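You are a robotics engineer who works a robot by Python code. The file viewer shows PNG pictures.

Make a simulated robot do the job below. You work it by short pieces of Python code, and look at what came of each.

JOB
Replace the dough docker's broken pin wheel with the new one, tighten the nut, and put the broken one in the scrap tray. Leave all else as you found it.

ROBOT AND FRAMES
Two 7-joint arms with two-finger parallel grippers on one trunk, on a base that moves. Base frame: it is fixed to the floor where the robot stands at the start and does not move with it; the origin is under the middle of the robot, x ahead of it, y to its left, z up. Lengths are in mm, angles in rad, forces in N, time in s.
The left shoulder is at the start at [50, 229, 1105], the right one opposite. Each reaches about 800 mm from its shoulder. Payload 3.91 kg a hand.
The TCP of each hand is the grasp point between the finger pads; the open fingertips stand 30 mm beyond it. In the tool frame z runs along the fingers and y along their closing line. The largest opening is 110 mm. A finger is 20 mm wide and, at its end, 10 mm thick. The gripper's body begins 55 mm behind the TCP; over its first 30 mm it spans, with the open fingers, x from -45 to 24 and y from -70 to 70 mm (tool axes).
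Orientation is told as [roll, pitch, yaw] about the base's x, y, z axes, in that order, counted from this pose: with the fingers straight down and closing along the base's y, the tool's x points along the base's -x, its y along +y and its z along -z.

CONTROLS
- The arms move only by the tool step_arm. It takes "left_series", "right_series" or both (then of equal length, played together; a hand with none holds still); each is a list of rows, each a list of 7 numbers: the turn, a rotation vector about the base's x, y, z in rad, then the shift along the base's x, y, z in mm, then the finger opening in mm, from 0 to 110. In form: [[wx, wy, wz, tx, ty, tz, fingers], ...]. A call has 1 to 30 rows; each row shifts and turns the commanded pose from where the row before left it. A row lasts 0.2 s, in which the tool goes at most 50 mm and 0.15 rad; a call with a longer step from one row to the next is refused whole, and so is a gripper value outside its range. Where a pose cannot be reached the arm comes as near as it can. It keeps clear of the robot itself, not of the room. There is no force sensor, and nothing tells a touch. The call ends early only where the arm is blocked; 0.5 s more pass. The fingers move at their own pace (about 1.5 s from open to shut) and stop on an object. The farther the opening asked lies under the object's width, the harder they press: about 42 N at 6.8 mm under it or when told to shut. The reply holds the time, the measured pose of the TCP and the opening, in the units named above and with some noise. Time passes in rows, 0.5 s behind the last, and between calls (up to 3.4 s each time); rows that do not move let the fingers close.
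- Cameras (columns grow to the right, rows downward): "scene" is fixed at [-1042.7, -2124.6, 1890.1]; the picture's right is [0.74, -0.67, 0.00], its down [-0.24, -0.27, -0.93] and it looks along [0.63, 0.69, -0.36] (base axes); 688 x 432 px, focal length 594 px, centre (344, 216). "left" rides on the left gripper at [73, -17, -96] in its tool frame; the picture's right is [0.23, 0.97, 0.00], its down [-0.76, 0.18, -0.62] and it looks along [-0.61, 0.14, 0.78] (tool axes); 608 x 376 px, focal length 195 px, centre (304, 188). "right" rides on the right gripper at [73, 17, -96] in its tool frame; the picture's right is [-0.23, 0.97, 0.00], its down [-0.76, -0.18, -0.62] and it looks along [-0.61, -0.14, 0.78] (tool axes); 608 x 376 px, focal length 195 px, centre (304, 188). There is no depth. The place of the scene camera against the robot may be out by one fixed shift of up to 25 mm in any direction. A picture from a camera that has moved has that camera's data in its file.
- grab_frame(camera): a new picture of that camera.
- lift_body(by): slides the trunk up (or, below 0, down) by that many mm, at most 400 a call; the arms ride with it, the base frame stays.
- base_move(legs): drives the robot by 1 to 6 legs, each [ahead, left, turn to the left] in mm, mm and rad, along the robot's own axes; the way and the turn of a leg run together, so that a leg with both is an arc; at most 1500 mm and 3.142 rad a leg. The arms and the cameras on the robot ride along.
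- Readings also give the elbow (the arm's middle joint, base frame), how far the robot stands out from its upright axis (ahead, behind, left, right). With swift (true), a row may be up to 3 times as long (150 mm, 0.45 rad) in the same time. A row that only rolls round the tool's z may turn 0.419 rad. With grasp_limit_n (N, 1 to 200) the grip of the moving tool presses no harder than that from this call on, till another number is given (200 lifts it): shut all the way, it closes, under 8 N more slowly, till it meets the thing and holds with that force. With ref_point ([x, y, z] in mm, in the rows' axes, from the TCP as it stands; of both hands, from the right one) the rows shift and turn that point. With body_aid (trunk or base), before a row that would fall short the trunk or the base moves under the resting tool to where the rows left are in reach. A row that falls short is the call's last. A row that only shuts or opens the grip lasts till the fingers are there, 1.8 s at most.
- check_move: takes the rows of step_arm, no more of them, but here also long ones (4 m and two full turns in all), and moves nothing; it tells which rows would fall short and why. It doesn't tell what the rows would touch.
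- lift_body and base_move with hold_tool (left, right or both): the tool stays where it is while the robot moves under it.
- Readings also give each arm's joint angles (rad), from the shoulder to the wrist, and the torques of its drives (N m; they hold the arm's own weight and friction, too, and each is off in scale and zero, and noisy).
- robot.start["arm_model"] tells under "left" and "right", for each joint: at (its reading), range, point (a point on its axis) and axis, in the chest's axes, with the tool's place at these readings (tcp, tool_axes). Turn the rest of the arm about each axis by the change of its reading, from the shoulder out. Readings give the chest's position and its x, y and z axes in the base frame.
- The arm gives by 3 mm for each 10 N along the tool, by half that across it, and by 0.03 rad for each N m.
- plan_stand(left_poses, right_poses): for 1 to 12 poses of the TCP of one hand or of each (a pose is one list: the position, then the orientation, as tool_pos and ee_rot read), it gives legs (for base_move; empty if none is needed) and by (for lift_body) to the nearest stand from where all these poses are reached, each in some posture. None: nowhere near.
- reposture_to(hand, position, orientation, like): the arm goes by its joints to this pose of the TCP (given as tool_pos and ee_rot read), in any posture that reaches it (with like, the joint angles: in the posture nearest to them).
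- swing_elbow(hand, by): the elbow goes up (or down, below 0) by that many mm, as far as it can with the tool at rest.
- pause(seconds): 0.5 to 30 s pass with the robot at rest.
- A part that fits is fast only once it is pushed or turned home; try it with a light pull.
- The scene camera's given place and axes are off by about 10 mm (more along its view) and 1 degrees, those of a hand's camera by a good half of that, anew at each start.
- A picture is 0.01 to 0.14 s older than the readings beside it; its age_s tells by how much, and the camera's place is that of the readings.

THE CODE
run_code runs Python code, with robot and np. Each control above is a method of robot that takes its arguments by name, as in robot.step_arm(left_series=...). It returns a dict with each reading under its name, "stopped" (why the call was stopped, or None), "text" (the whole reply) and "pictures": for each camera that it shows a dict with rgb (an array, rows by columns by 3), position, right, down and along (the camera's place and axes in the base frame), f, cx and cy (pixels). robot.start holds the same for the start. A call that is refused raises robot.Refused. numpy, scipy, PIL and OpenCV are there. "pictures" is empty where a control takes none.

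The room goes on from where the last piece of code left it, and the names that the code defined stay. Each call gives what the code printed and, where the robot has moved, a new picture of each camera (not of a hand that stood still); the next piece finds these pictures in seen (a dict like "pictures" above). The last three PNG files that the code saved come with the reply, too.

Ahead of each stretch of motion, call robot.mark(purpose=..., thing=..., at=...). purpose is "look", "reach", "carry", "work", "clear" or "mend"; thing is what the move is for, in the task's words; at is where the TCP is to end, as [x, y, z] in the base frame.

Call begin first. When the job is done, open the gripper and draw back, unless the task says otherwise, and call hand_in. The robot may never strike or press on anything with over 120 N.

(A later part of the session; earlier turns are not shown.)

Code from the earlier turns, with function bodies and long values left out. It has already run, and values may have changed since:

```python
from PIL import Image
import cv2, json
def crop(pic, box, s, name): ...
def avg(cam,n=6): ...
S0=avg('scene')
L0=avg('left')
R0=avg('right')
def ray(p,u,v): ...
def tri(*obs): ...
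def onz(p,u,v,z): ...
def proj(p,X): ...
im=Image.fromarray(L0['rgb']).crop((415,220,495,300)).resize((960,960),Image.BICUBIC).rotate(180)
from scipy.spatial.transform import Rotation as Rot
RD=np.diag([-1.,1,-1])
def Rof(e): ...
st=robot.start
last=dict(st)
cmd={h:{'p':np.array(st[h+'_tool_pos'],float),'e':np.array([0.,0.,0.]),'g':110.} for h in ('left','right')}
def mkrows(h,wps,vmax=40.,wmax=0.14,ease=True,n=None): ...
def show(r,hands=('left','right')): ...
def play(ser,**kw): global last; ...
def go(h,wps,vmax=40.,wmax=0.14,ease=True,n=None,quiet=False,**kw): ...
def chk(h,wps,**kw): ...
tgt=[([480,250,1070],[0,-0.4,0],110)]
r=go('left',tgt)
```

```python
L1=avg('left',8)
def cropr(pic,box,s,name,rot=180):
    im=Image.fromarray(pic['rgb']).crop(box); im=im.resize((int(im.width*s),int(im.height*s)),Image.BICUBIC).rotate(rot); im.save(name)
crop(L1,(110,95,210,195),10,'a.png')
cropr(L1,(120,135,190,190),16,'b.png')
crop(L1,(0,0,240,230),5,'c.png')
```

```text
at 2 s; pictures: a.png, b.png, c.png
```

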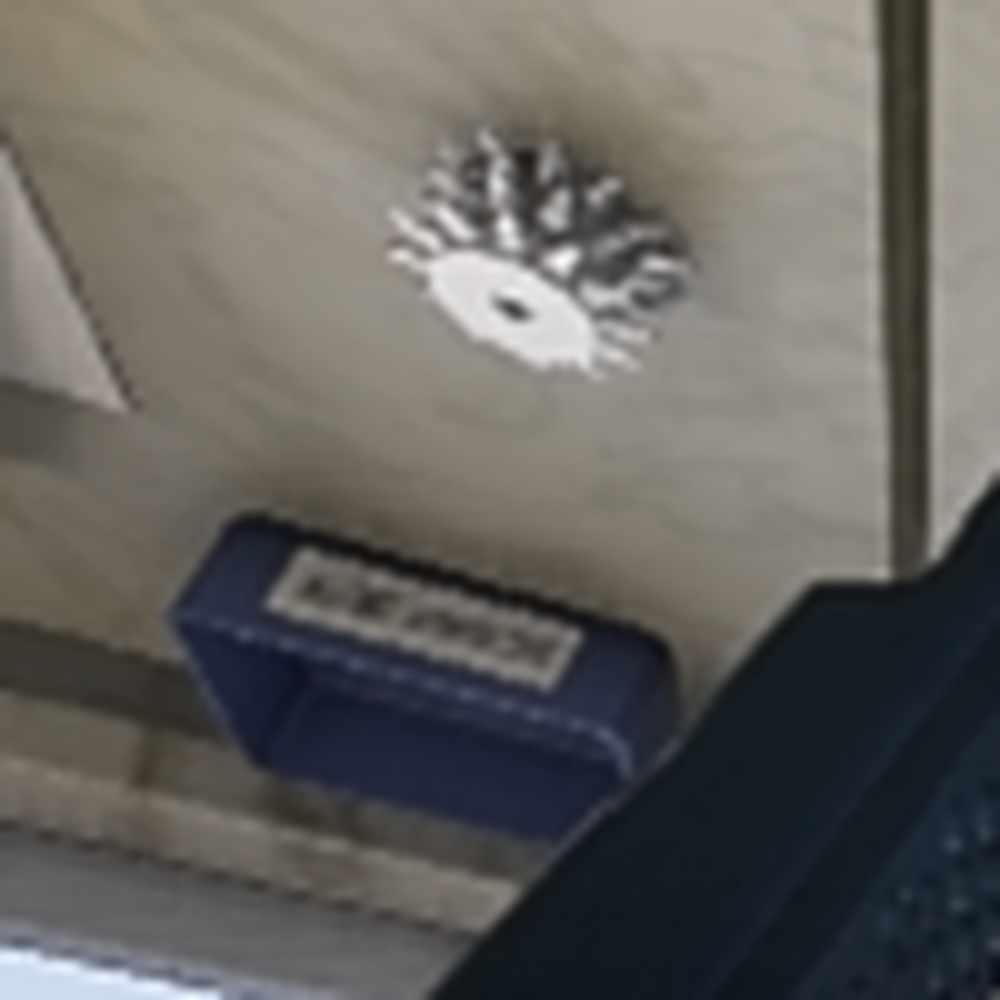

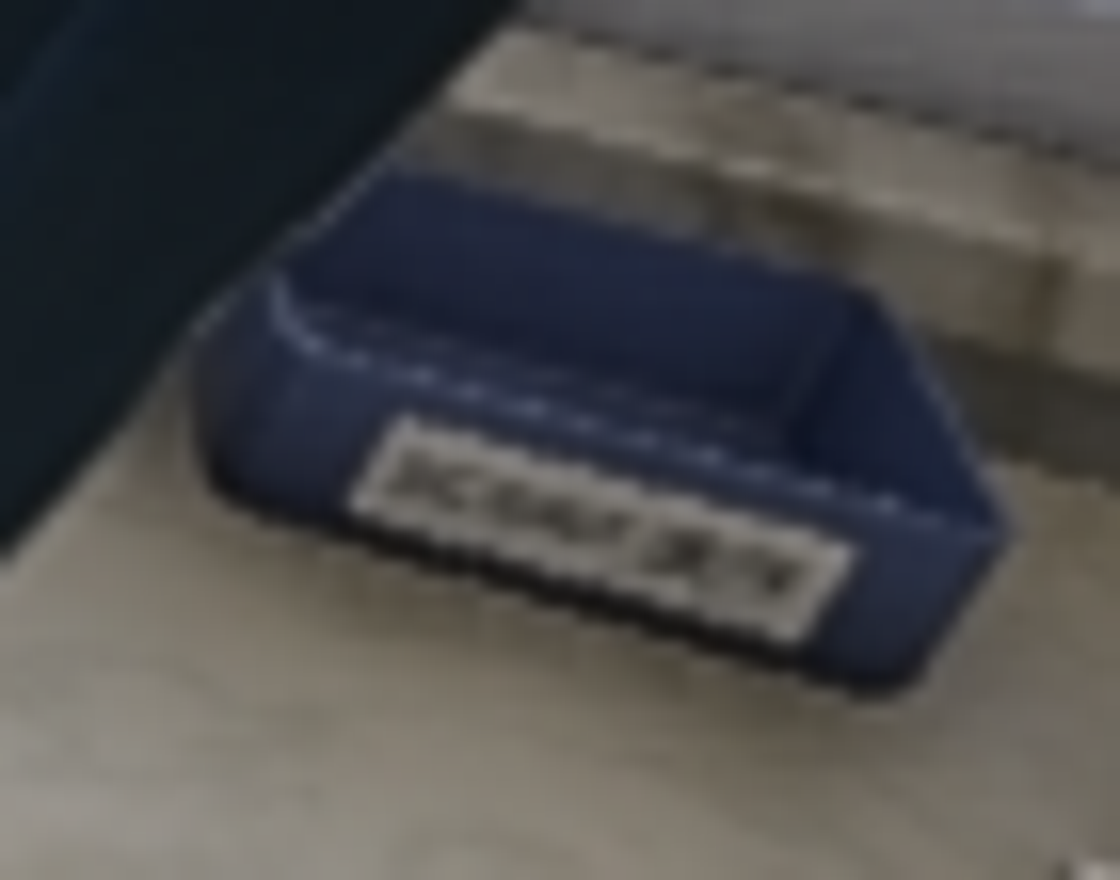

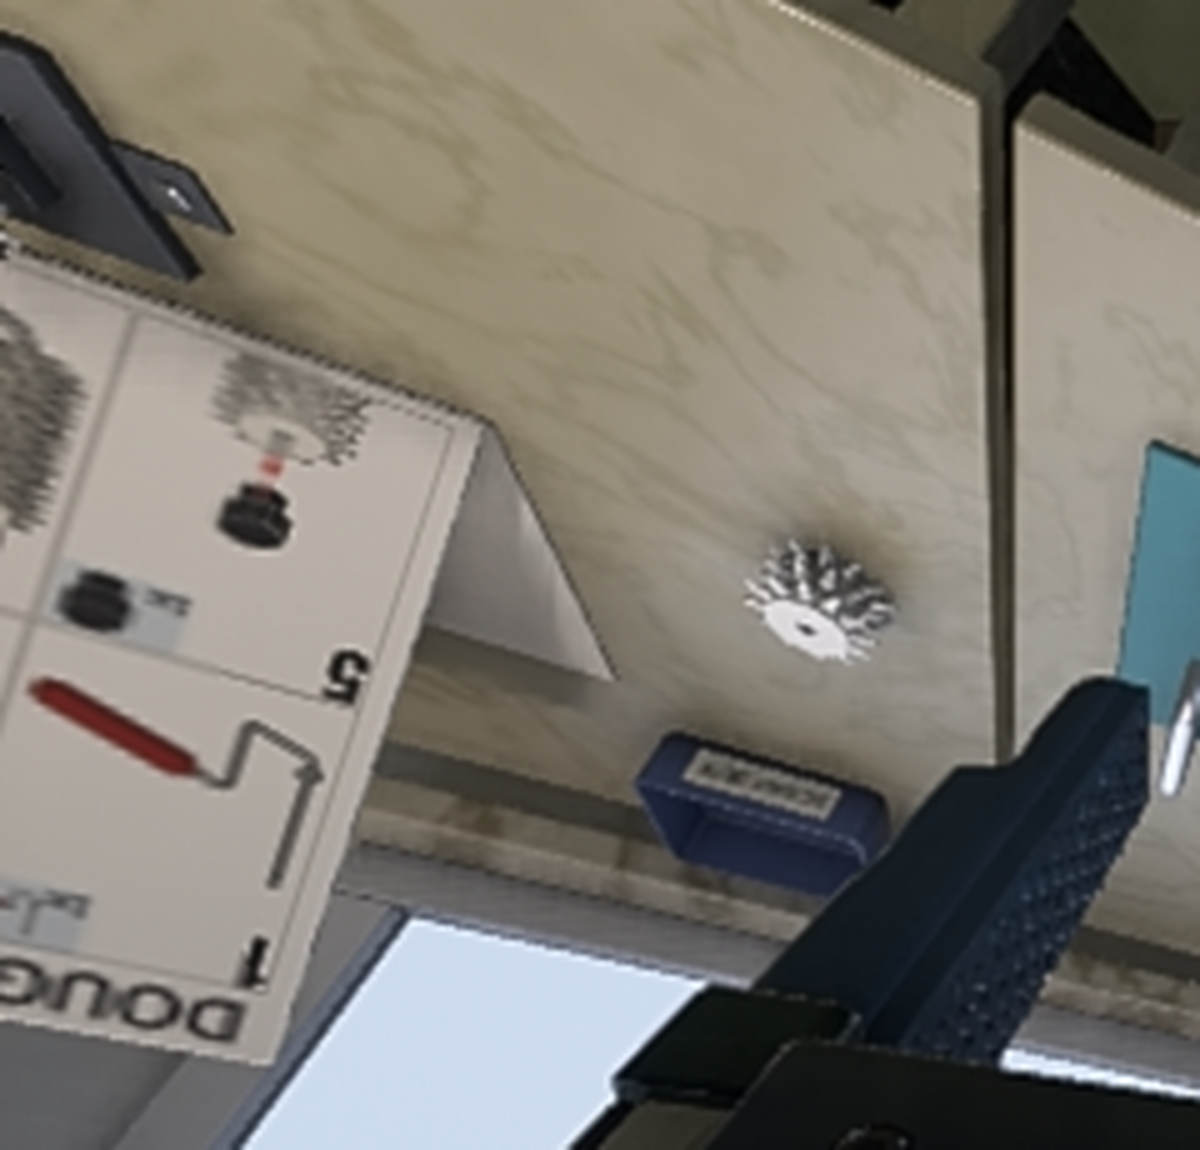

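```python
th=-0.225
F=np.array([np.cos(th),np.sin(th)]);Lv=np.array([-np.sin(th),np.cos(th)])
def fl(p): return np.array([p[0]*F[0]+p[1]*F[1],p[0]*Lv[0]+p[1]*Lv[1],p[2]]).round(1)
def xy(f,l,z): return np.array([f*F[0]+l*Lv[0],f*F[1]+l*Lv[1],z])
print('joint corner',tri((L0,270+340/12,110+295/12),(L1,978/5,103/5),(R0,490+258/12,125+250/12)))
print('teal',tri((L0,270+187/5,160+105/5),(L1,1152/5,440/5),(R0,480+205/6,150+197/6)))
print('screw',tri((L0,580/4,60+357/4),(L1,176/5,195/5),(R0,200+495/3,150+169/3)))
x,_=tri((L0,915/4,60+630/4),(L1,110+51.1,95+30.8));print('wheel top',x,_,fl(x))
zt=757
for n,(u,v),z in [('front bot R',(110+24,95+51.5),zt),('front bot L',(110+66,95+63),zt),('card BL',(490/5,420/5),zt),('card foot',(615/5,680/5),zt)]:
    p=onz(L1,u,v,z);print(n,p,fl(p))
for z in (790,800,810):
  for n,(u,v) in [('rim FR',(110+16.5,95+61.5)),('rim BR',(110+25,95+76)),('rim FL',(110+62,95+74.5)),('rim B',(110+55,95+84))]:
    p=onz(L1,u,v,z);print(n,p,fl(p))
x,_=tri((L1,275/5,1063/5),(S0,330+375/7,170+70/7));print('card TL',x,_,fl(x))
```

```text
joint corner (array([554.6,  58.4, 758.6]), [4.1, 3.8, 5.9])
teal (array([660.7, 102.1, 761.9]), [3.3, 3.4, 4.3])
screw (array([ 659.9, -247.3,  759.8]), [1.9, 3.7, 3.8])
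wheel top [797.  -71.8 791.4] [0.8, 0.8] [792.9 107.8 791.4]
front bot R [ 973.8 -236.1  757. ] [1001.9  -12.9  757. ]
front bot L [ 995.9 -116.2  757. ] [996.7 108.9 757. ]
card BL [ 742.1 -195.5  757. ] [767. -25. 757.]
card foot [ 926.6 -243.1  757. ] [957.5 -30.2 757. ]
rim FR [ 988.9 -250.1  790. ] [1019.8  -23.2  790. ]
rim BR [1084.2 -271.7  790. ] [1117.5  -23.   790. ]
rim FL [1021.6 -125.   790. ] [1023.7  106.1  790. ]
rim B [1108.  -179.8  790. ] [1120.2   71.9  790. ]
rim FR [ 970.8 -235.9  800. ] [999.  -13.4 800. ]
rim BR [1063.3 -256.9  800. ] [1093.8  -13.2  800. ]
rim FL [1002.5 -114.5  800. ] [1002.8  112.1  800. ]
rim B [1086.4 -167.7  800. ] [1096.4   78.9  800. ]
rim FR [ 952.7 -221.7  810. ] [978.1  -3.6 810. ]
rim BR [1042.3 -242.1  810. ] [1070.    -3.5  810. ]
rim FL [ 983.4 -104.   810. ] [981.8 118.  810. ]
rim B [1064.8 -155.6  810. ] [1072.7   85.9  810. ]
card TL [ 907.4 -246.2 1021.9] [8.2, 8.2] [ 939.5  -37.5 1021.9]
at 2 s; pictures: none, as the robot has not moved
```

```python
S1=avg('scene',4)
def overlay(p,box,s,pts=(),lines=(),name='a.png'):
    im=Image.fromarray(p['rgb']).crop(box); im=np.array(im.resize((int(im.width*s),int(im.height*s)),Image.BICUBIC))
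    def T(X):
        uv=proj(p,X); return (int(round((uv[0]-box[0])*s*16)),int(round((uv[1]-box[1])*s*16)))
    for X in pts: cv2.circle(im,T(X),40,(255,0,0),-1,cv2.LINE_AA,4)
    for l in lines:
        for a,b in zip(l[:-1],l[1:]): cv2.line(im,T(a),T(b),(0,255,0),1,cv2.LINE_AA,4)
    Image.fromarray(im).save(name)
# coarse correction of the scene camera from known points
kn=[([554.6,58.4,757],(260+200/6,130+605/6)),([660.7,102.1,762],(220+590/7,110+785/7)),([797,-71.8,791.4],(260+520/6,130+540/6))]
for X,uv in kn: print(proj(S1,X)-uv)
off=np.mean([proj(S1,X)-uv for X,uv in kn],0)
S1c=dict(S1);S1c['cx']=S1['cx']-off[0];S1c['cy']=S1['cy']-off[1]
lines=[[[x,y,0],[x,y,1105]] for x in (0,100,200,300) for y in (-130,)]+[[[0,-130,z],[300,-130,z]] for z in (0,200,400,600,730,760,900)]
overlay(S1c,(120,150,330,432),4,lines=lines)
AM=robot.start['arm_model']
def fk(h,q):
    m=AM[h];R=np.eye(3);t=np.zeros(3);pts=[]
    for i in range(7):
        p=R@np.array(m['point'][i])+t;a=R@np.array(m['axis'][i]);pts.append(p)
        Ri=Rot.from_rotvec(a/np.linalg.norm(a)*(q[i]-m['at'][i])).as_matrix()
        R=Ri@R;t=Ri@(t-p)+p
    return R@np.array(m['tcp'])+t,R@np.array(m['tool_axes']).T,pts
for q4 in (0.035,0.2,0.4,0.6,0.8,1.0):
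    q=list(AM['left']['at']);q[3]=q4;p,R,pts=fk('left',q);print(q4,np.linalg.norm(pts[5]-pts[1]))
T=xy(1045,50,790);A=xy(699,-150,900);N=xy(793,108,790)
print(T,A,N)
for pit in (-0.3,-0.5,-0.7):
    print(pit,robot.plan_stand(left_poses=[list(T)+[0,pit,th],list(A)+[0,pit,th],list(N)+[0,0,th]],right_poses=[list(A)+[0,0,th]])['text'])
```

```text
[-5.93141239  2.92459448]
[-5.36629521  2.78644613]
[-4.89478881  2.29592738]
0.035 610.6479382759106
0.2 610.9889569824804
0.4 605.8336339636268
0.6 594.6267077740293
0.8 577.4802521611091
1.0 554.5657537749962
[1029.81515999 -184.40644307  790.        ] [ 647.91512652 -302.17046319  900.        ] [797.10721402 -71.64558161 790.        ]
-0.3 legs: [[300.0, -225.0, 0.0], [0.0, 0.0, -0.524]]
by: -100.0
-0.5 legs: [[300.0, -225.0, 0.0], [0.0, 0.0, -0.524]]
by: -100.0
-0.7 legs: [[300.0, -225.0, 0.0], [0.0, 0.0, -0.524]]
by: -100.0
at 2 s; pictures: scene, a.png
```

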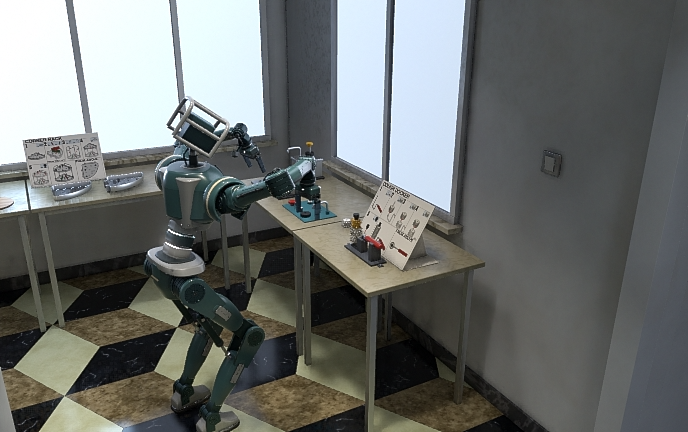

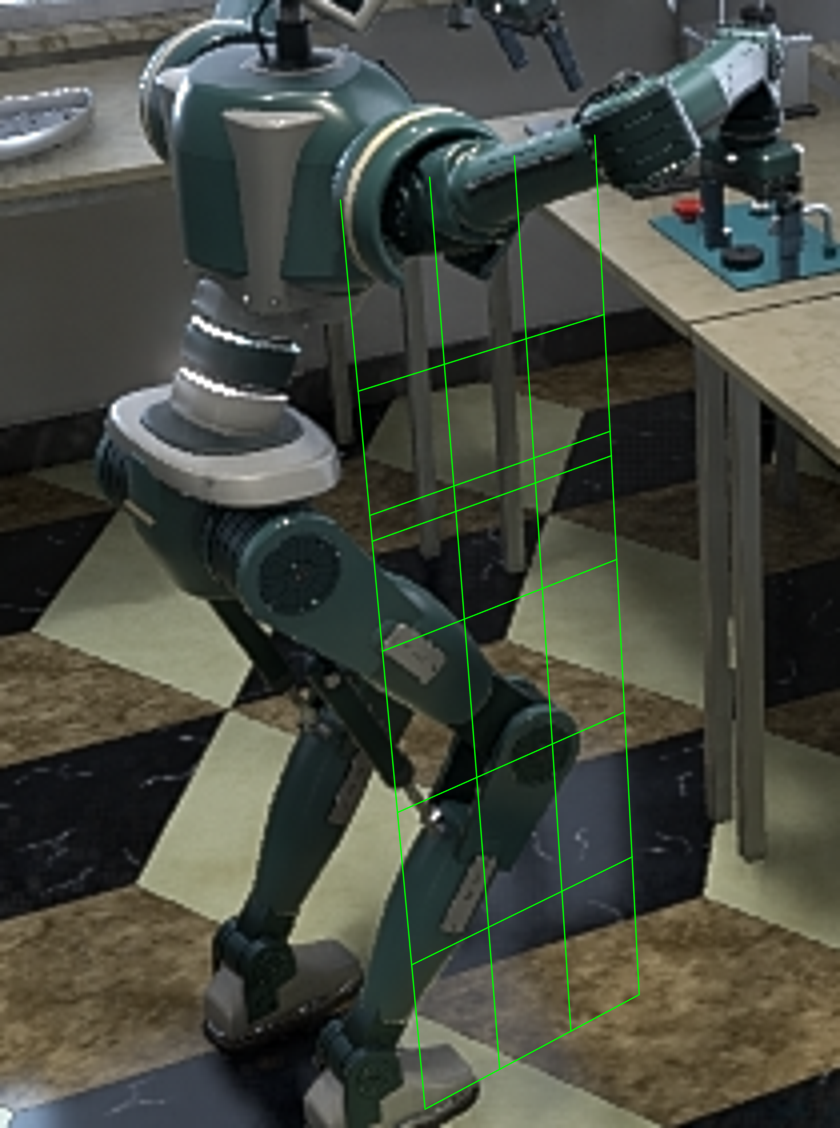

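```python
goal=xy(350,-150,0)[:2]
x0,y0,h0=last['robot x, y, heading']
dth=th-h0
d=np.array([[np.cos(h0),np.sin(h0)],[-np.sin(h0),np.cos(h0)]])@(goal-[x0,y0])
V=np.array([[np.sin(dth),-(1-np.cos(dth))],[1-np.cos(dth),np.sin(dth)]])/dth
leg=np.linalg.solve(V,d);print(goal,leg,dth)
robot.mark(purpose='reach',thing="dough docker's nut",at=[float(v) for v in xy(690,-490,1037)])
r=robot.base_move(legs=[[float(leg[0]),float(leg[1]),float(dth)]]);last=r
print(r['text'])
```

```text
[ 307.71198315 -224.30634281] [ 332.52243598 -190.49263696] -0.229
time: 4.6
left_tool_pos: [832.7, -95.7, 1070.4]
left_ee_rot: [0.001, -0.4, -0.23]
left_opening: 110.1
left_joint angles: [1.808, 0.99, -1.398, 1.925, -1.644, 1.637, -2.213]
left_joint torques: [11.47, -0.39, 4.78, -1.07, -0.45, -0.17, 0.05]
left_elbow: [640.0, 185.3, 1151.5]
right_tool_pos: [562.1, -637.3, 1036.5]
right_ee_rot: [-0.001, 0.001, -0.233]
right_opening: 110.3
right_joint angles: [-0.166, 2.0, 0.379, 2.121, -1.11, 1.508, -2.489]
right_joint torques: [7.06, 8.7, 5.58, -2.4, 0.12, 0.05, -0.1]
right_elbow: [280.0, -741.3, 1232.9]
trunk travel left (down, up): [-325.0, 178.0]
robot x, y, heading: [308.4, -227.8, -0.231]
stands out: [500.0, 295.0, 542.0, 581.0]
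chest position: [309.4, -228.0, 1104.7]
chest axes: [[0.9732, -0.2302, -0.0003], [0.2302, 0.9732, 0.0003], [0.0002, -0.0003, 1.0]]
at 5 s; pictures: scene, right, left
```

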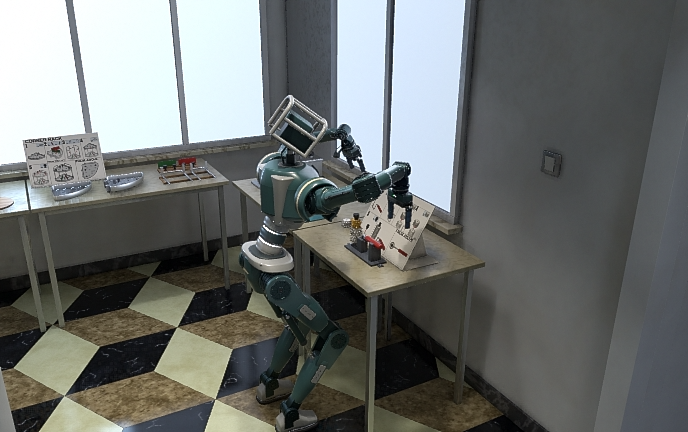

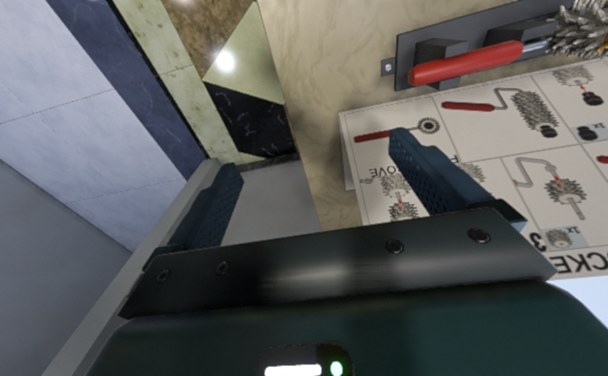

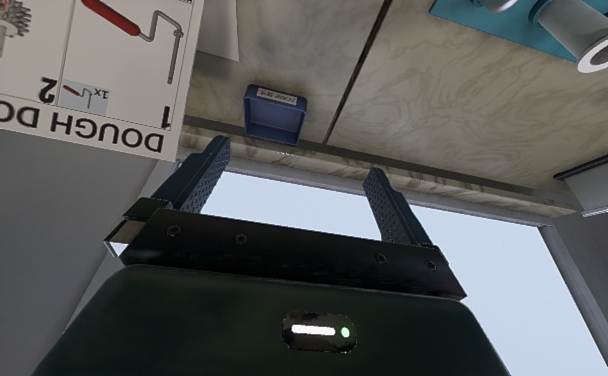

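```python
def state(n=5):
    rs=[robot.grab_frame(camera='scene') for i in range(1)]
    return rs[-1]
g=robot.grab_frame(camera='right');print(g.keys()); print(g['text'])
cmd['left']={'p':np.array(last['left_tool_pos'])+0,'e':np.array([0,-0.4,-0.232]),'g':110.}
cmd['right']={'p':np.array(last['right_tool_pos'])+0,'e':np.array([0,0,-0.232]),'g':110.}
L2=avg('left',8);R2=avg('right',8)
crop(L2,(160,30,340,170),6,'a.png')
crop(R2,(370,0,608,140),5,'b.png')
```

```text
dict_keys(['stopped', 'text', 'taken', 'pictures'])
taken
at 5 s; pictures: a.png, b.png
```

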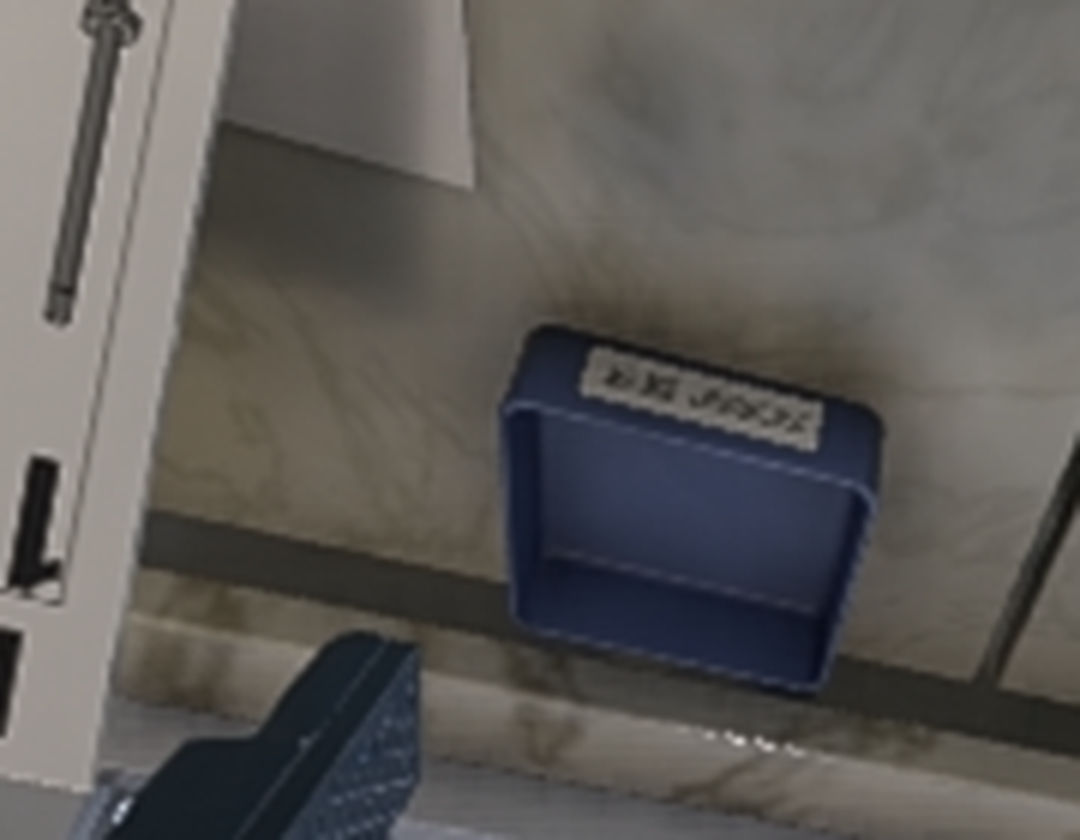

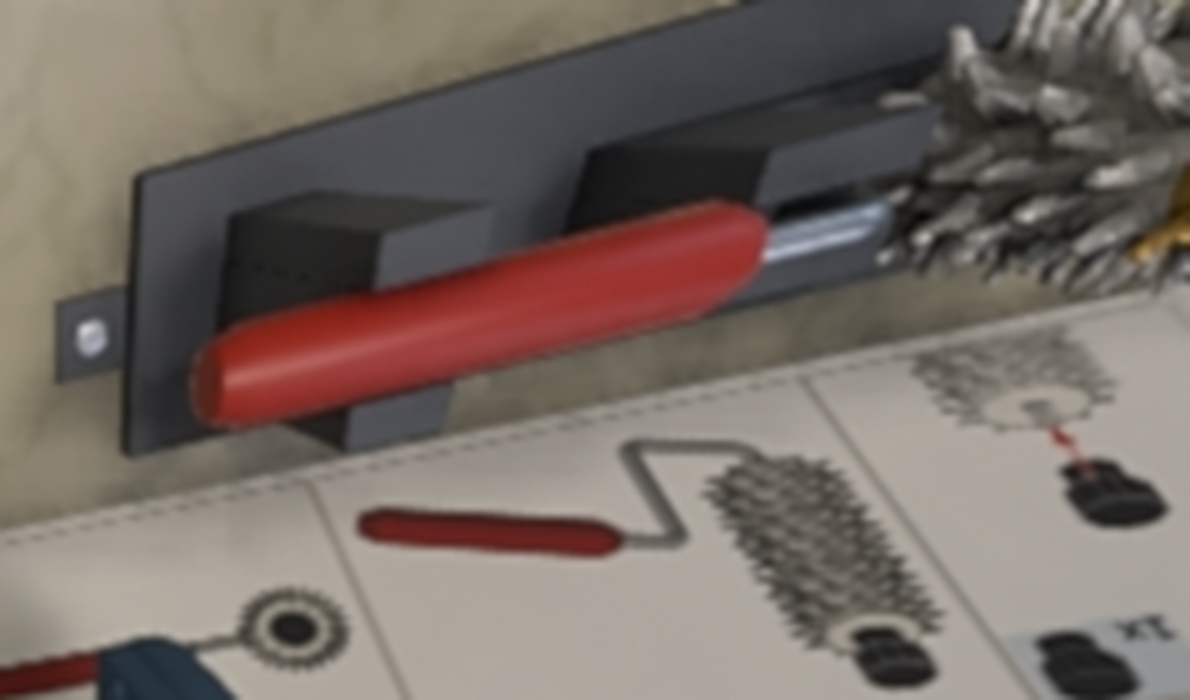

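```python
for n,(u,v) in [('rim FR',(160+500/6,30+398/6)),('rim BR',(160+512/6,30+628/6)),('rim FL',(160+880/6,30+485/6)),('rim BL',(160+822/6,30+695/6))]:
    p=onz(L2,u,v,800);print(n,p,fl(p))
print('label',tri((L2,160+592/6,30+346/6),(L1,110+30.2,95+54.5)),tri((L2,160+817/6,30+452/6),(L1,110+55.0,95+69.0)))
print('rimFR',tri((L2,160+502/6,30+405/6),(L1,110+16.8,95+61.5)),'rimBR',tri((L2,160+515/6,30+625/6),(L1,110+25.5,95+76.5)))
x,_=tri((L1,275/5,1063/5),(L2,160+92/6,30+792/6));print('card TL',x,_,fl(x))
x,_=tri((L1,615/5,680/5),(L2,160+474/6,30+190/6));print('card foot',x,_,fl(x))
w1=([648,-302,1015],[0,0,-1.8],80);w2=([648,-302,990],[0,0,-3.3],70);w3=([648,-302,965],[0,0,-4.8],60)
chk('right',[w1,w2,w3])
robot.mark(purpose='reach',thing="dough docker's nut",at=[648,-302,925])
r=go('right',[w1],vmax=35,wmax=0.145)
print(r['text'])
```

```text
rim FR [ 972.8 -241.4  800. ] [1002.1  -18.3  800. ]
rim BR [1078.4 -267.7  800. ] [1110.9  -20.4  800. ]
rim FL [1000.1 -117.   800. ] [1001.   109.1  800. ]
rim BL [1108.3 -142.2  800. ] [1112.1  108.7  800. ]
label (array([ 981.4, -220.8,  758.9]), [0.4, 0.4]) (array([ 998.5, -140.1,  786.5]), [0.2, 0.2])
rimFR (array([ 980.4, -243.7,  794.1]), [0.8, 0.8]) rimBR (array([1086.6, -271. ,  790.5]), [0.0, 0.0])
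card TL [ 898.2 -242.  1015.5] [0.7, 0.7] [ 929.6  -35.5 1015.5]
card foot [ 934.2 -250.   751.7] [0.3, 0.3] [966.4 -35.3 751.7]
right hand would fall short: row 3, 4, 5, 6, 7, 8, 9, 10, 11 (row 3: joint 1, 2 at its end (1 is at the shoulder); short by 20.0 mm and 0.087 rad; another posture of the arm reaches the last pose; with body_aid the robot looks for a place from which the rows are in reach)
t 7.1 stopped None
right [625.8, -389.8, 1020.3] [0.001, 0.004, -1.398] open 86.3 cmd [ 648. -302. 1015.] [ 0.   0.  -1.8] 80.0
   q [-1.15, 2.562, 1.489, 2.077, -1.19, 1.531, -0.499] tau [11.42, 0.22, 5.84, -1.86, 0.2, -0.07, -0.15] elbow [512.1, -670.7, 1212.4]
time: 7.1
left_tool_pos: [833.0, -95.8, 1070.5]
left_ee_rot: [0.001, -0.4, -0.23]
left_opening: 110.1
left_joint angles: [1.81, 0.99, -1.398, 1.925, -1.642, 1.639, -2.213]
left_joint torques: [11.78, -0.72, 4.67, -1.19, -0.44, -0.16, 0.06]
left_elbow: [640.0, 185.3, 1151.5]
right_tool_pos: [625.8, -389.8, 1020.3]
right_ee_rot: [0.001, 0.004, -1.398]
right_opening: 86.3
right_joint angles: [-1.15, 2.562, 1.489, 2.077, -1.19, 1.531, -0.499]
right_joint torques: [11.42, 0.22, 5.84, -1.86, 0.2, -0.07, -0.15]
right_elbow: [512.1, -670.7, 1212.4]
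right hand out of reach, approached as far as the arm can: row 9 (row 9: joint 1, 2 at its end (1 is at the shoulder); short by 13.0 mm and 0.052 rad)
right joints allow a turn about the tool's z of: [3.491, -2.443]
trunk travel left (down, up): [-325.0, 178.0]
robot x, y, heading: [308.8, -228.2, -0.231]
stands out: [499.0, 295.0, 543.0, 441.0]
chest position: [309.7, -228.1, 1104.2]
chest axes: [[0.9731, -0.2303, 0.0], [0.2303, 0.9731, 0.0001], [0.0, -0.0001, 1.0]]
at 7 s; pictures: scene, right
```

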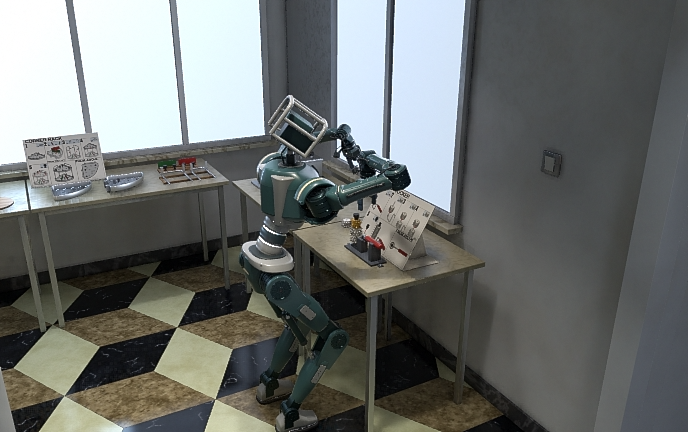

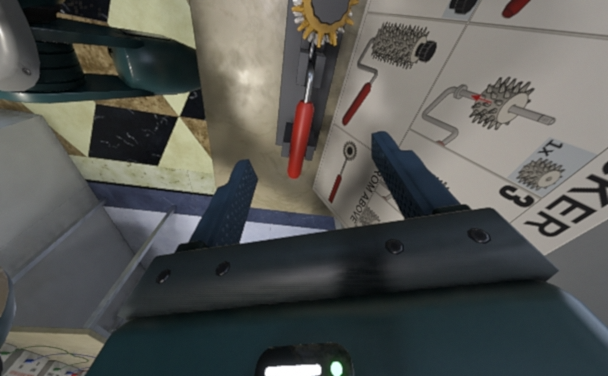

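```python
R3=avg('right',8)
from scipy.optimize import least_squares
def chest(r=None):
    r=r or last
    return np.array(r['chest position']),np.array(r['chest axes'])
cp,ca=chest()
print(ca)
p,R,pts=fk('right',last['right_joint angles'])
print(cp+ca.T@p, cp+ca@p, last['right_tool_pos'])
CA=ca.T if np.linalg.norm(cp+ca.T@p-last['right_tool_pos'])<np.linalg.norm(cp+ca@p-last['right_tool_pos']) else ca
def fkw(h,q):
    p,R,pts=fk(h,q);return cp+CA@p,CA@R,[cp+CA@x for x in pts]
def ik(h,pos,e,q0,ez=None):
    lo,hi=np.array(AM[h]['range']).T
    def res(q):
        p,R,pts=fkw(h,q)
        out=np.r_[p-pos,300*Rot.from_matrix(R@Rof(e).T).as_rotvec(),0.05*(q-q0)]
        return np.r_[out,0.1*(pts[3][2]-ez)] if ez else out
    s=least_squares(res,np.clip(q0,lo+1e-3,hi-1e-3),bounds=(lo,hi));return s.x,np.abs(s.fun[:6]).max()
qc=np.array(last['right_joint angles'])
for ez in (1120,1170,1220):
    q,err=ik('right',np.array([648,-302,1025]),[0,0,-2.7],np.array([1.9,0.4,-1.6,2.0,-1.2,1.5,1.0]),ez);print(ez,q.round(2),err,fl(fkw('right',q)[2][3]))
    for t in np.linspace(0,1,9):
        p,R,pts=fkw('right',qc+(q-qc)*t);print('   ',fl(p),fl(p+30*R[:,2]),'elbow',fl(pts[3]))
    q2,err=ik('right',np.array([648,-302,920]),[0,0,-2.7],q,ez-40);print('  at nut',q2.round(2),err)
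crop(R3,(260,0,560,190),4,'a.png')
```

```text
[[ 9.731e-01 -2.303e-01  0.000e+00]
 [ 2.303e-01  9.731e-01  1.000e-04]
 [ 0.000e+00 -1.000e-04  1.000e+00]]
[ 625.18773186 -389.52663855 1019.73482788] [ 664.08028451 -231.00832882 1019.75171566] [625.8, -389.8, 1020.3]
1120 [ 1.6   0.22 -1.24  1.87 -1.44  1.88  1.  ] 7.246661198223592e-06 [ 706.9 -434.9 1120. ]
    [ 696.3 -240.2 1019.7] [ 696.3 -240.1  989.7] elbow [ 647.3 -537.5 1213.1]
    [ 742.8 -377.9 1056. ] [ 746.1 -381.3 1026.4] elbow [ 559.1 -609.4 1245.9]
    [ 732.9 -493.8 1070.8] [ 736.9 -496.  1041.2] elbow [ 472.  -662.2 1219.5]
    [ 710.9 -550.6 1041.7] [ 714.9 -547.3 1012.1] elbow [ 421.8 -689.7 1145.9]
    [ 714.2 -532.5  994.6] [ 717.5 -522.1  966.7] elbow [ 430.  -688.3 1057.4]
    [ 739.7 -449.9  971.2] [ 740.2 -434.2  945.6] elbow [ 493.4 -657.6  993.1]
    [ 754.1 -333.9  985.3] [ 750.5 -317.9  960.3] elbow [ 585.5 -600.7  982. ]
    [ 735.3 -223.5 1013.4] [ 730.2 -213.2  985.7] elbow [ 667.8 -523.7 1030.5]
    [ 699.  -149.8 1025. ] [ 699.  -149.8  995. ] elbow [ 706.9 -434.9 1120. ]
  at nut [ 1.48  0.27 -1.47  1.94 -1.62  1.67  0.99] 4.170751935816952e-06
1170 [ 1.78  0.27 -1.42  1.87 -1.32  1.7   0.96] 3.64690322385286e-06 [ 697.8 -447.1 1170. ]
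    [ 696.3 -240.2 1019.7] [ 696.3 -240.1  989.7] elbow [ 647.3 -537.5 1213.1]
    [ 742.6 -375.7 1057. ] [ 746.  -378.7 1027.4] elbow [ 556.9 -608.4 1249.9]
    [ 734.5 -488.3 1073.5] [ 739.  -489.5 1043.9] elbow [ 468.4 -661.  1224.6]
    [ 716.6 -540.2 1047.2] [ 721.8 -535.3 1018. ] elbow [ 419.7 -689.1 1151. ]
    [ 724.7 -515.8 1006.2] [ 729.3 -503.4  979.3] elbow [ 432.7 -689.1 1064.9]
    [ 749.8 -427.4  991.2] [ 751.3 -409.7  967. ] elbow [ 501.3 -660.5 1008. ]
    [ 756.5 -309.9 1008.8] [ 753.3 -292.2  984.8] elbow [ 594.6 -606.3 1009.1]
    [ 729.9 -206.2 1028.5] [ 725.  -195.  1001.1] elbow [ 671.1 -532.5 1070.9]
    [ 699.  -149.8 1025. ] [ 699.  -149.8  995. ] elbow [ 697.8 -447.1 1170. ]
  at nut [ 1.66  0.27 -1.64  1.94 -1.51  1.5   0.98] 4.002046807727311e-06
1220 [ 1.96  0.28 -1.61  1.87 -1.19  1.53  0.91] 2.1926539375272114e-06 [ 681.4 -449.9 1220. ]
    [ 696.3 -240.2 1019.7] [ 696.3 -240.1  989.7] elbow [ 647.3 -537.5 1213.1]
    [ 742.4 -374.5 1058.2] [ 745.9 -377.1 1028.5] elbow [ 553.9 -608.2 1253.3]
    [ 735.4 -484.2 1075.9] [ 740.3 -484.1 1046.3] elbow [ 463.3 -660.8 1227.5]
    [ 721.5 -529.8 1051.7] [ 727.7 -523.  1023.1] elbow [ 416.9 -689.1 1152.2]
    [ 734.1 -496.7 1017.4] [ 739.8 -482.   991.9] elbow [ 436.2 -689.1 1067.9]
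    [ 757.4 -400.5 1011.8] [ 759.4 -380.6  989.5] elbow [ 511.2 -660.5 1019.7]
    [ 754.3 -281.  1032.2] [ 750.9 -261.8 1009.5] elbow [ 605.  -606.7 1035.4]
    [ 720.6 -185.9 1041.7] [ 715.4 -173.8 1014.7] elbow [ 672.3 -533.8 1112.2]
    [ 699.  -149.8 1025. ] [ 699.  -149.8  995. ] elbow [ 681.4 -449.9 1220. ]
  at nut [ 1.84  0.25 -1.81  1.94 -1.39  1.32  0.96] 3.956065484089777e-06
at 7 s; pictures: a.png
```

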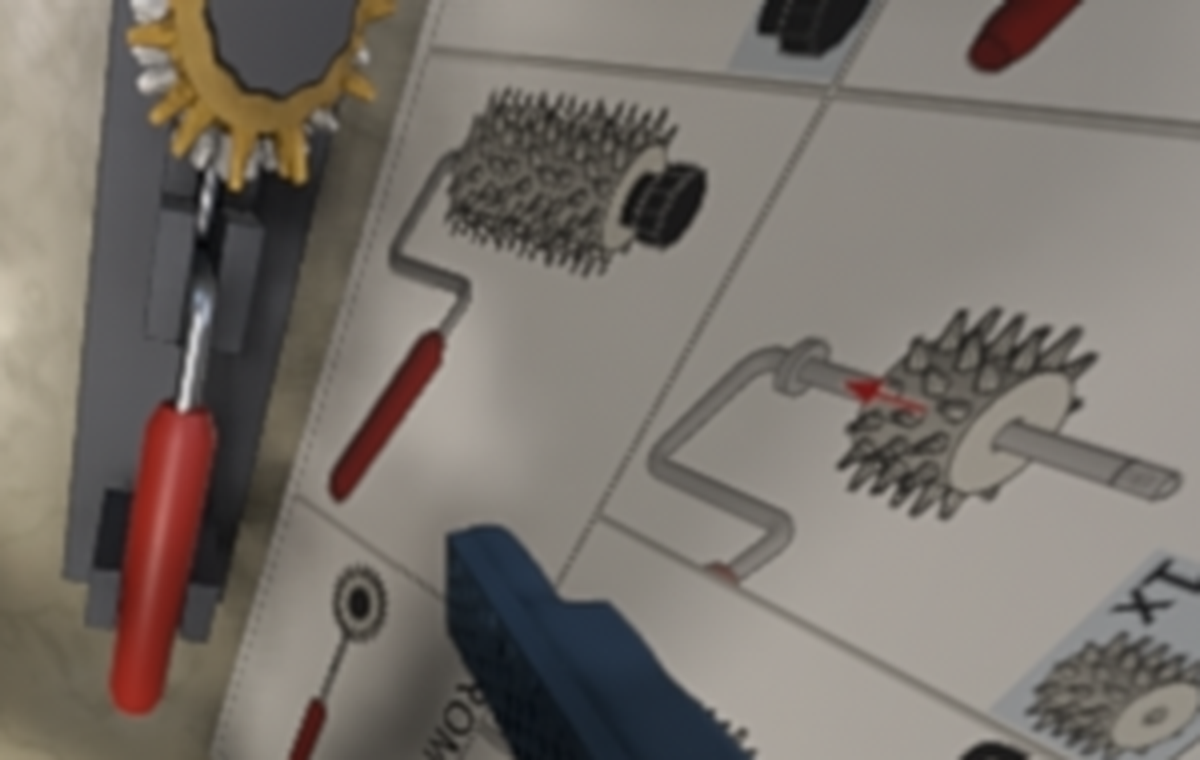

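```python
q,err=ik('right',np.array([648,-302,1020]),[0,0,-2.7],np.array([1.9,0.4,-1.6,2.0,-1.2,1.5,1.0]),1210)
robot.mark(purpose='reach',thing="dough docker's nut",at=[648,-302,1020])
r=robot.reposture_to(hand='right',position=[648,-302,1020],orientation=[0,0,-2.7],like=[float(v) for v in q]);last=r
cmd['right']={'p':np.array([648.,-302,1020]),'e':np.array([0,0,-2.7]),'g':86.3}
print(r['text'])
R4=avg('right',8)
crop(R4,(230,0,400,150),7,'a.png')
```

```text
Traceback (most recent call last):
  File "code14", line 4, in <module>
    r=robot.reposture_to(hand='right',position=[648,-302,1020],orientation=[0,0,-2.7],like=[float(v) for v in q]);last=r
Refused: it found no way there; nothing moved
at 7 s; pictures: scene
```

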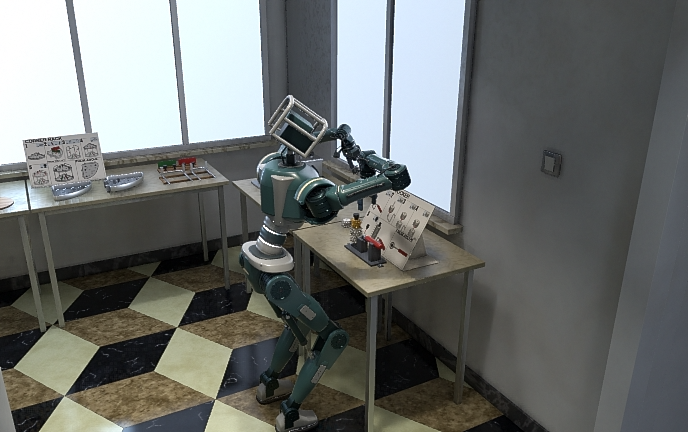

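```python
p0=fkw('right',qc)[0]
def dev(p,a,b):
    t=np.clip((p-a)@(b-a)/((b-a)@(b-a)),0,1);return np.linalg.norm(p-a-t*(b-a))
for f in (660,700):
  for l in (-320,-350,-380):
    for ez in (1170,1220):
        tp=xy(f,l,1030)
        q,err=ik('right',tp,[0,0,-2.2],np.array([1.9,0.7,-1.6,2.0,-1.2,1.5,0.3]),ez)
        path=[fkw('right',qc+(q-qc)*t) for t in np.linspace(0,1,21)]
        print(f,l,ez,q.round(2),'dev',round(max(dev(x[0],p0,tp) for x in path)),'minz',round(min(x[0][2] for x in path)),'maxf',max(fl(x[0])[0] for x in path))
```

```text
660 -320 1170 [ 1.87  0.88 -1.44  2.28 -1.18  1.71  0.27] dev 198 minz 1020 maxf 726.3
660 -320 1220 [ 2.16  0.88 -1.76  2.28 -1.11  1.54  0.19] dev 196 minz 1020 maxf 727.2
660 -350 1170 [ 1.93  1.   -1.5   2.3  -1.18  1.71  0.17] dev 174 minz 1020 maxf 725.5
660 -350 1220 [ 2.26  0.98 -1.87  2.3  -1.1   1.54  0.09] dev 172 minz 1020 maxf 726.5
660 -380 1170 [ 2.01  1.11 -1.59  2.31 -1.17  1.71  0.06] dev 153 minz 1020 maxf 725.2
660 -380 1220 [ 2.39  1.06 -2.02  2.31 -1.1   1.54 -0.02] dev 152 minz 1020 maxf 726.3
700 -320 1170 [ 1.87  0.84 -1.49  2.15 -1.24  1.72  0.16] dev 214 minz 1012 maxf 732.6
700 -320 1220 [ 2.14  0.83 -1.79  2.15 -1.15  1.54  0.09] dev 208 minz 1018 maxf 733.1
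700 -350 1170 [ 1.91  0.95 -1.53  2.16 -1.23  1.72  0.07] dev 189 minz 1013 maxf 731.9
700 -350 1220 [ 2.21  0.92 -1.88  2.16 -1.14  1.54  0.  ] dev 183 minz 1017 maxf 732.4
700 -380 1170 [ 1.96  1.04 -1.6   2.17 -1.23  1.72 -0.02] dev 167 minz 1014 maxf 731.6
700 -380 1220 [ 2.3   1.   -1.99  2.17 -1.14  1.54 -0.09] dev 162 minz 1015 maxf 732.2
at 7 s; pictures: none, as the robot has not moved
```

```python
tp=xy(680,-350,1030)
q,err=ik('right',tp,[0,0,-2.2],np.array([1.9,0.7,-1.6,2.0,-1.2,1.5,0.3]),1190)
robot.mark(purpose='mend',thing="right arm's posture, to reach the nut",at=[float(v) for v in tp])
r=robot.reposture_to(hand='right',position=[float(v) for v in tp],orientation=[0,0,-2.2],like=[float(v) for v in q]);last=r
cmd['right']={'p':tp.copy(),'e':np.array([0,0,-2.2]),'g':86.3}
show(r,('right',))
def ok(h,wps,**kw):
    rows,q=mkrows(h,wps,vmax=100,wmax=0.4,ease=False)
    t=robot.check_move(**{h+'_series':rows},**kw)['text'];print(t);return 'every row is in reach' in t
w1=([648,-302,1000],[0,0,-2.9],75);w3=([648,-302,960],[0,0,-4.4],60)
if ok('right',[w1,w3]):
    robot.mark(purpose='reach',thing="dough docker's nut",at=[648,-302,925])
    r=go('right',[w1],vmax=38,wmax=0.145)
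    R4=avg('right',8)
    crop(R4,(230,0,400,150),7,'a.png')
```

```text
t 13.4 stopped None
right [584.7, -494.2, 1030.4] [-0.006, 0.001, -2.198] open 86.3 cmd [ 584.8 -492.9 1030. ] [ 0.   0.  -2.2] 86.3
   q [2.007, 0.974, -1.628, 2.232, -1.185, 1.658, 0.094] tau [9.19, -1.84, 5.28, -2.28, 0.18, 0.12, -0.13] elbow [419.6, -741.6, 1186.7]
every row is in reach
t 15.5 stopped None
right [647.3, -301.4, 999.7] [0.004, -0.003, -2.905] open 75.2 cmd [ 648. -302. 1000.] [ 0.   0.  -2.9] 75.0
   q [1.998, 0.262, -1.717, 1.902, -1.187, 1.417, 1.108] tau [11.85, 2.07, 6.04, -1.74, -0.02, -0.05, -0.09] elbow [564.2, -586.7, 1230.4]
at 16 s; pictures: scene, right, a.png
```

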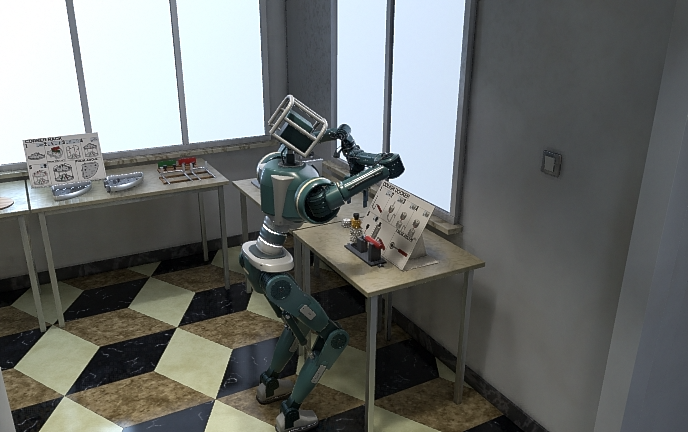

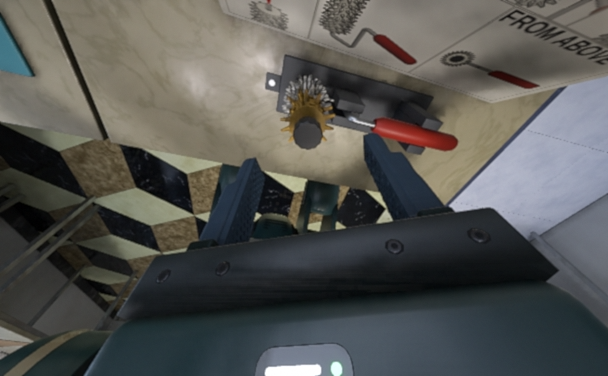

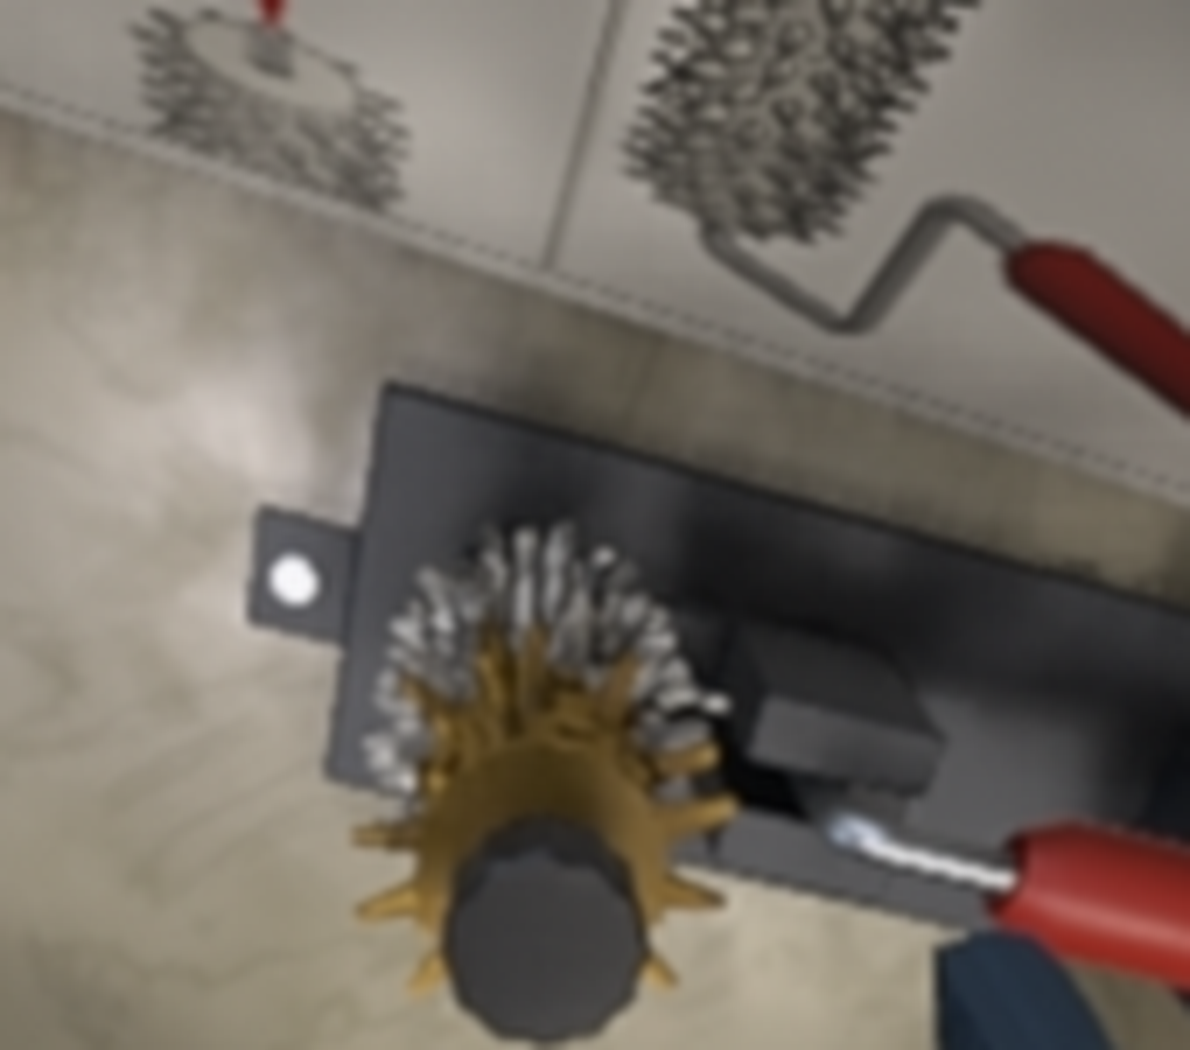

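```python
print(tri((R4,230+546/7,945/7),(L0,105/4,60+515/4)))
print(tri((R4,230+546/7,945/7),(R3,260+283/4,15/4)))
w3=([648,-302,965],[0,0,-4.55],60)
if ok('right',[w3]):
    r=go('right',[w3],wmax=0.145)
    R5=avg('right',8)
    crop(R5,(230,30,400,200),6,'a.png')
    print(r['text'])
```

```text
(array([ 647.9, -303.9,  919.9]), [1.6, 1.6])
(array([ 651.3, -302.2,  932.1]), [2.6, 2.6])
every row is in reach
t 18.7 stopped None
right [648.9, -302.4, 966.7] [0.0, -0.001, 1.733] open 59.5 cmd [ 648. -302.  965.] [ 0.    0.   -4.55] 60.0
   q [2.155, 0.192, -1.977, 1.922, -1.08, 1.154, 2.681] tau [11.72, 2.93, 5.45, -2.42, 0.12, 0.09, -0.11] elbow [551.9, -559.9, 1267.5]
time: 18.7
left_tool_pos: [833.0, -95.7, 1070.4]
left_ee_rot: [0.001, -0.4, -0.23]
left_opening: 110.1
left_joint angles: [1.81, 0.99, -1.401, 1.925, -1.642, 1.635, -2.211]
left_joint torques: [11.84, -0.47, 4.7, -1.11, -0.44, -0.14, 0.05]
left_elbow: [642.4, 181.5, 1153.7]
right_tool_pos: [648.9, -302.4, 966.7]
right_ee_rot: [0.0, -0.001, 1.733]
right_opening: 59.5
right_joint angles: [2.155, 0.192, -1.977, 1.922, -1.08, 1.154, 2.681]
right_joint torques: [11.72, 2.93, 5.45, -2.42, 0.12, 0.09, -0.11]
right_elbow: [551.9, -559.9, 1267.5]
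right joints allow a turn about the tool's z of: [1.047, -5.76]
trunk travel left (down, up): [-325.0, 178.0]
robot x, y, heading: [308.8, -228.2, -0.231]
stands out: [499.0, 295.0, 543.0, 332.0]
chest position: [311.4, -228.6, 1105.1]
chest axes: [[0.9731, -0.2302, 0.0], [0.2302, 0.9731, 0.0], [0.0, 0.0, 1.0]]
at 19 s; pictures: scene, right, a.png
```

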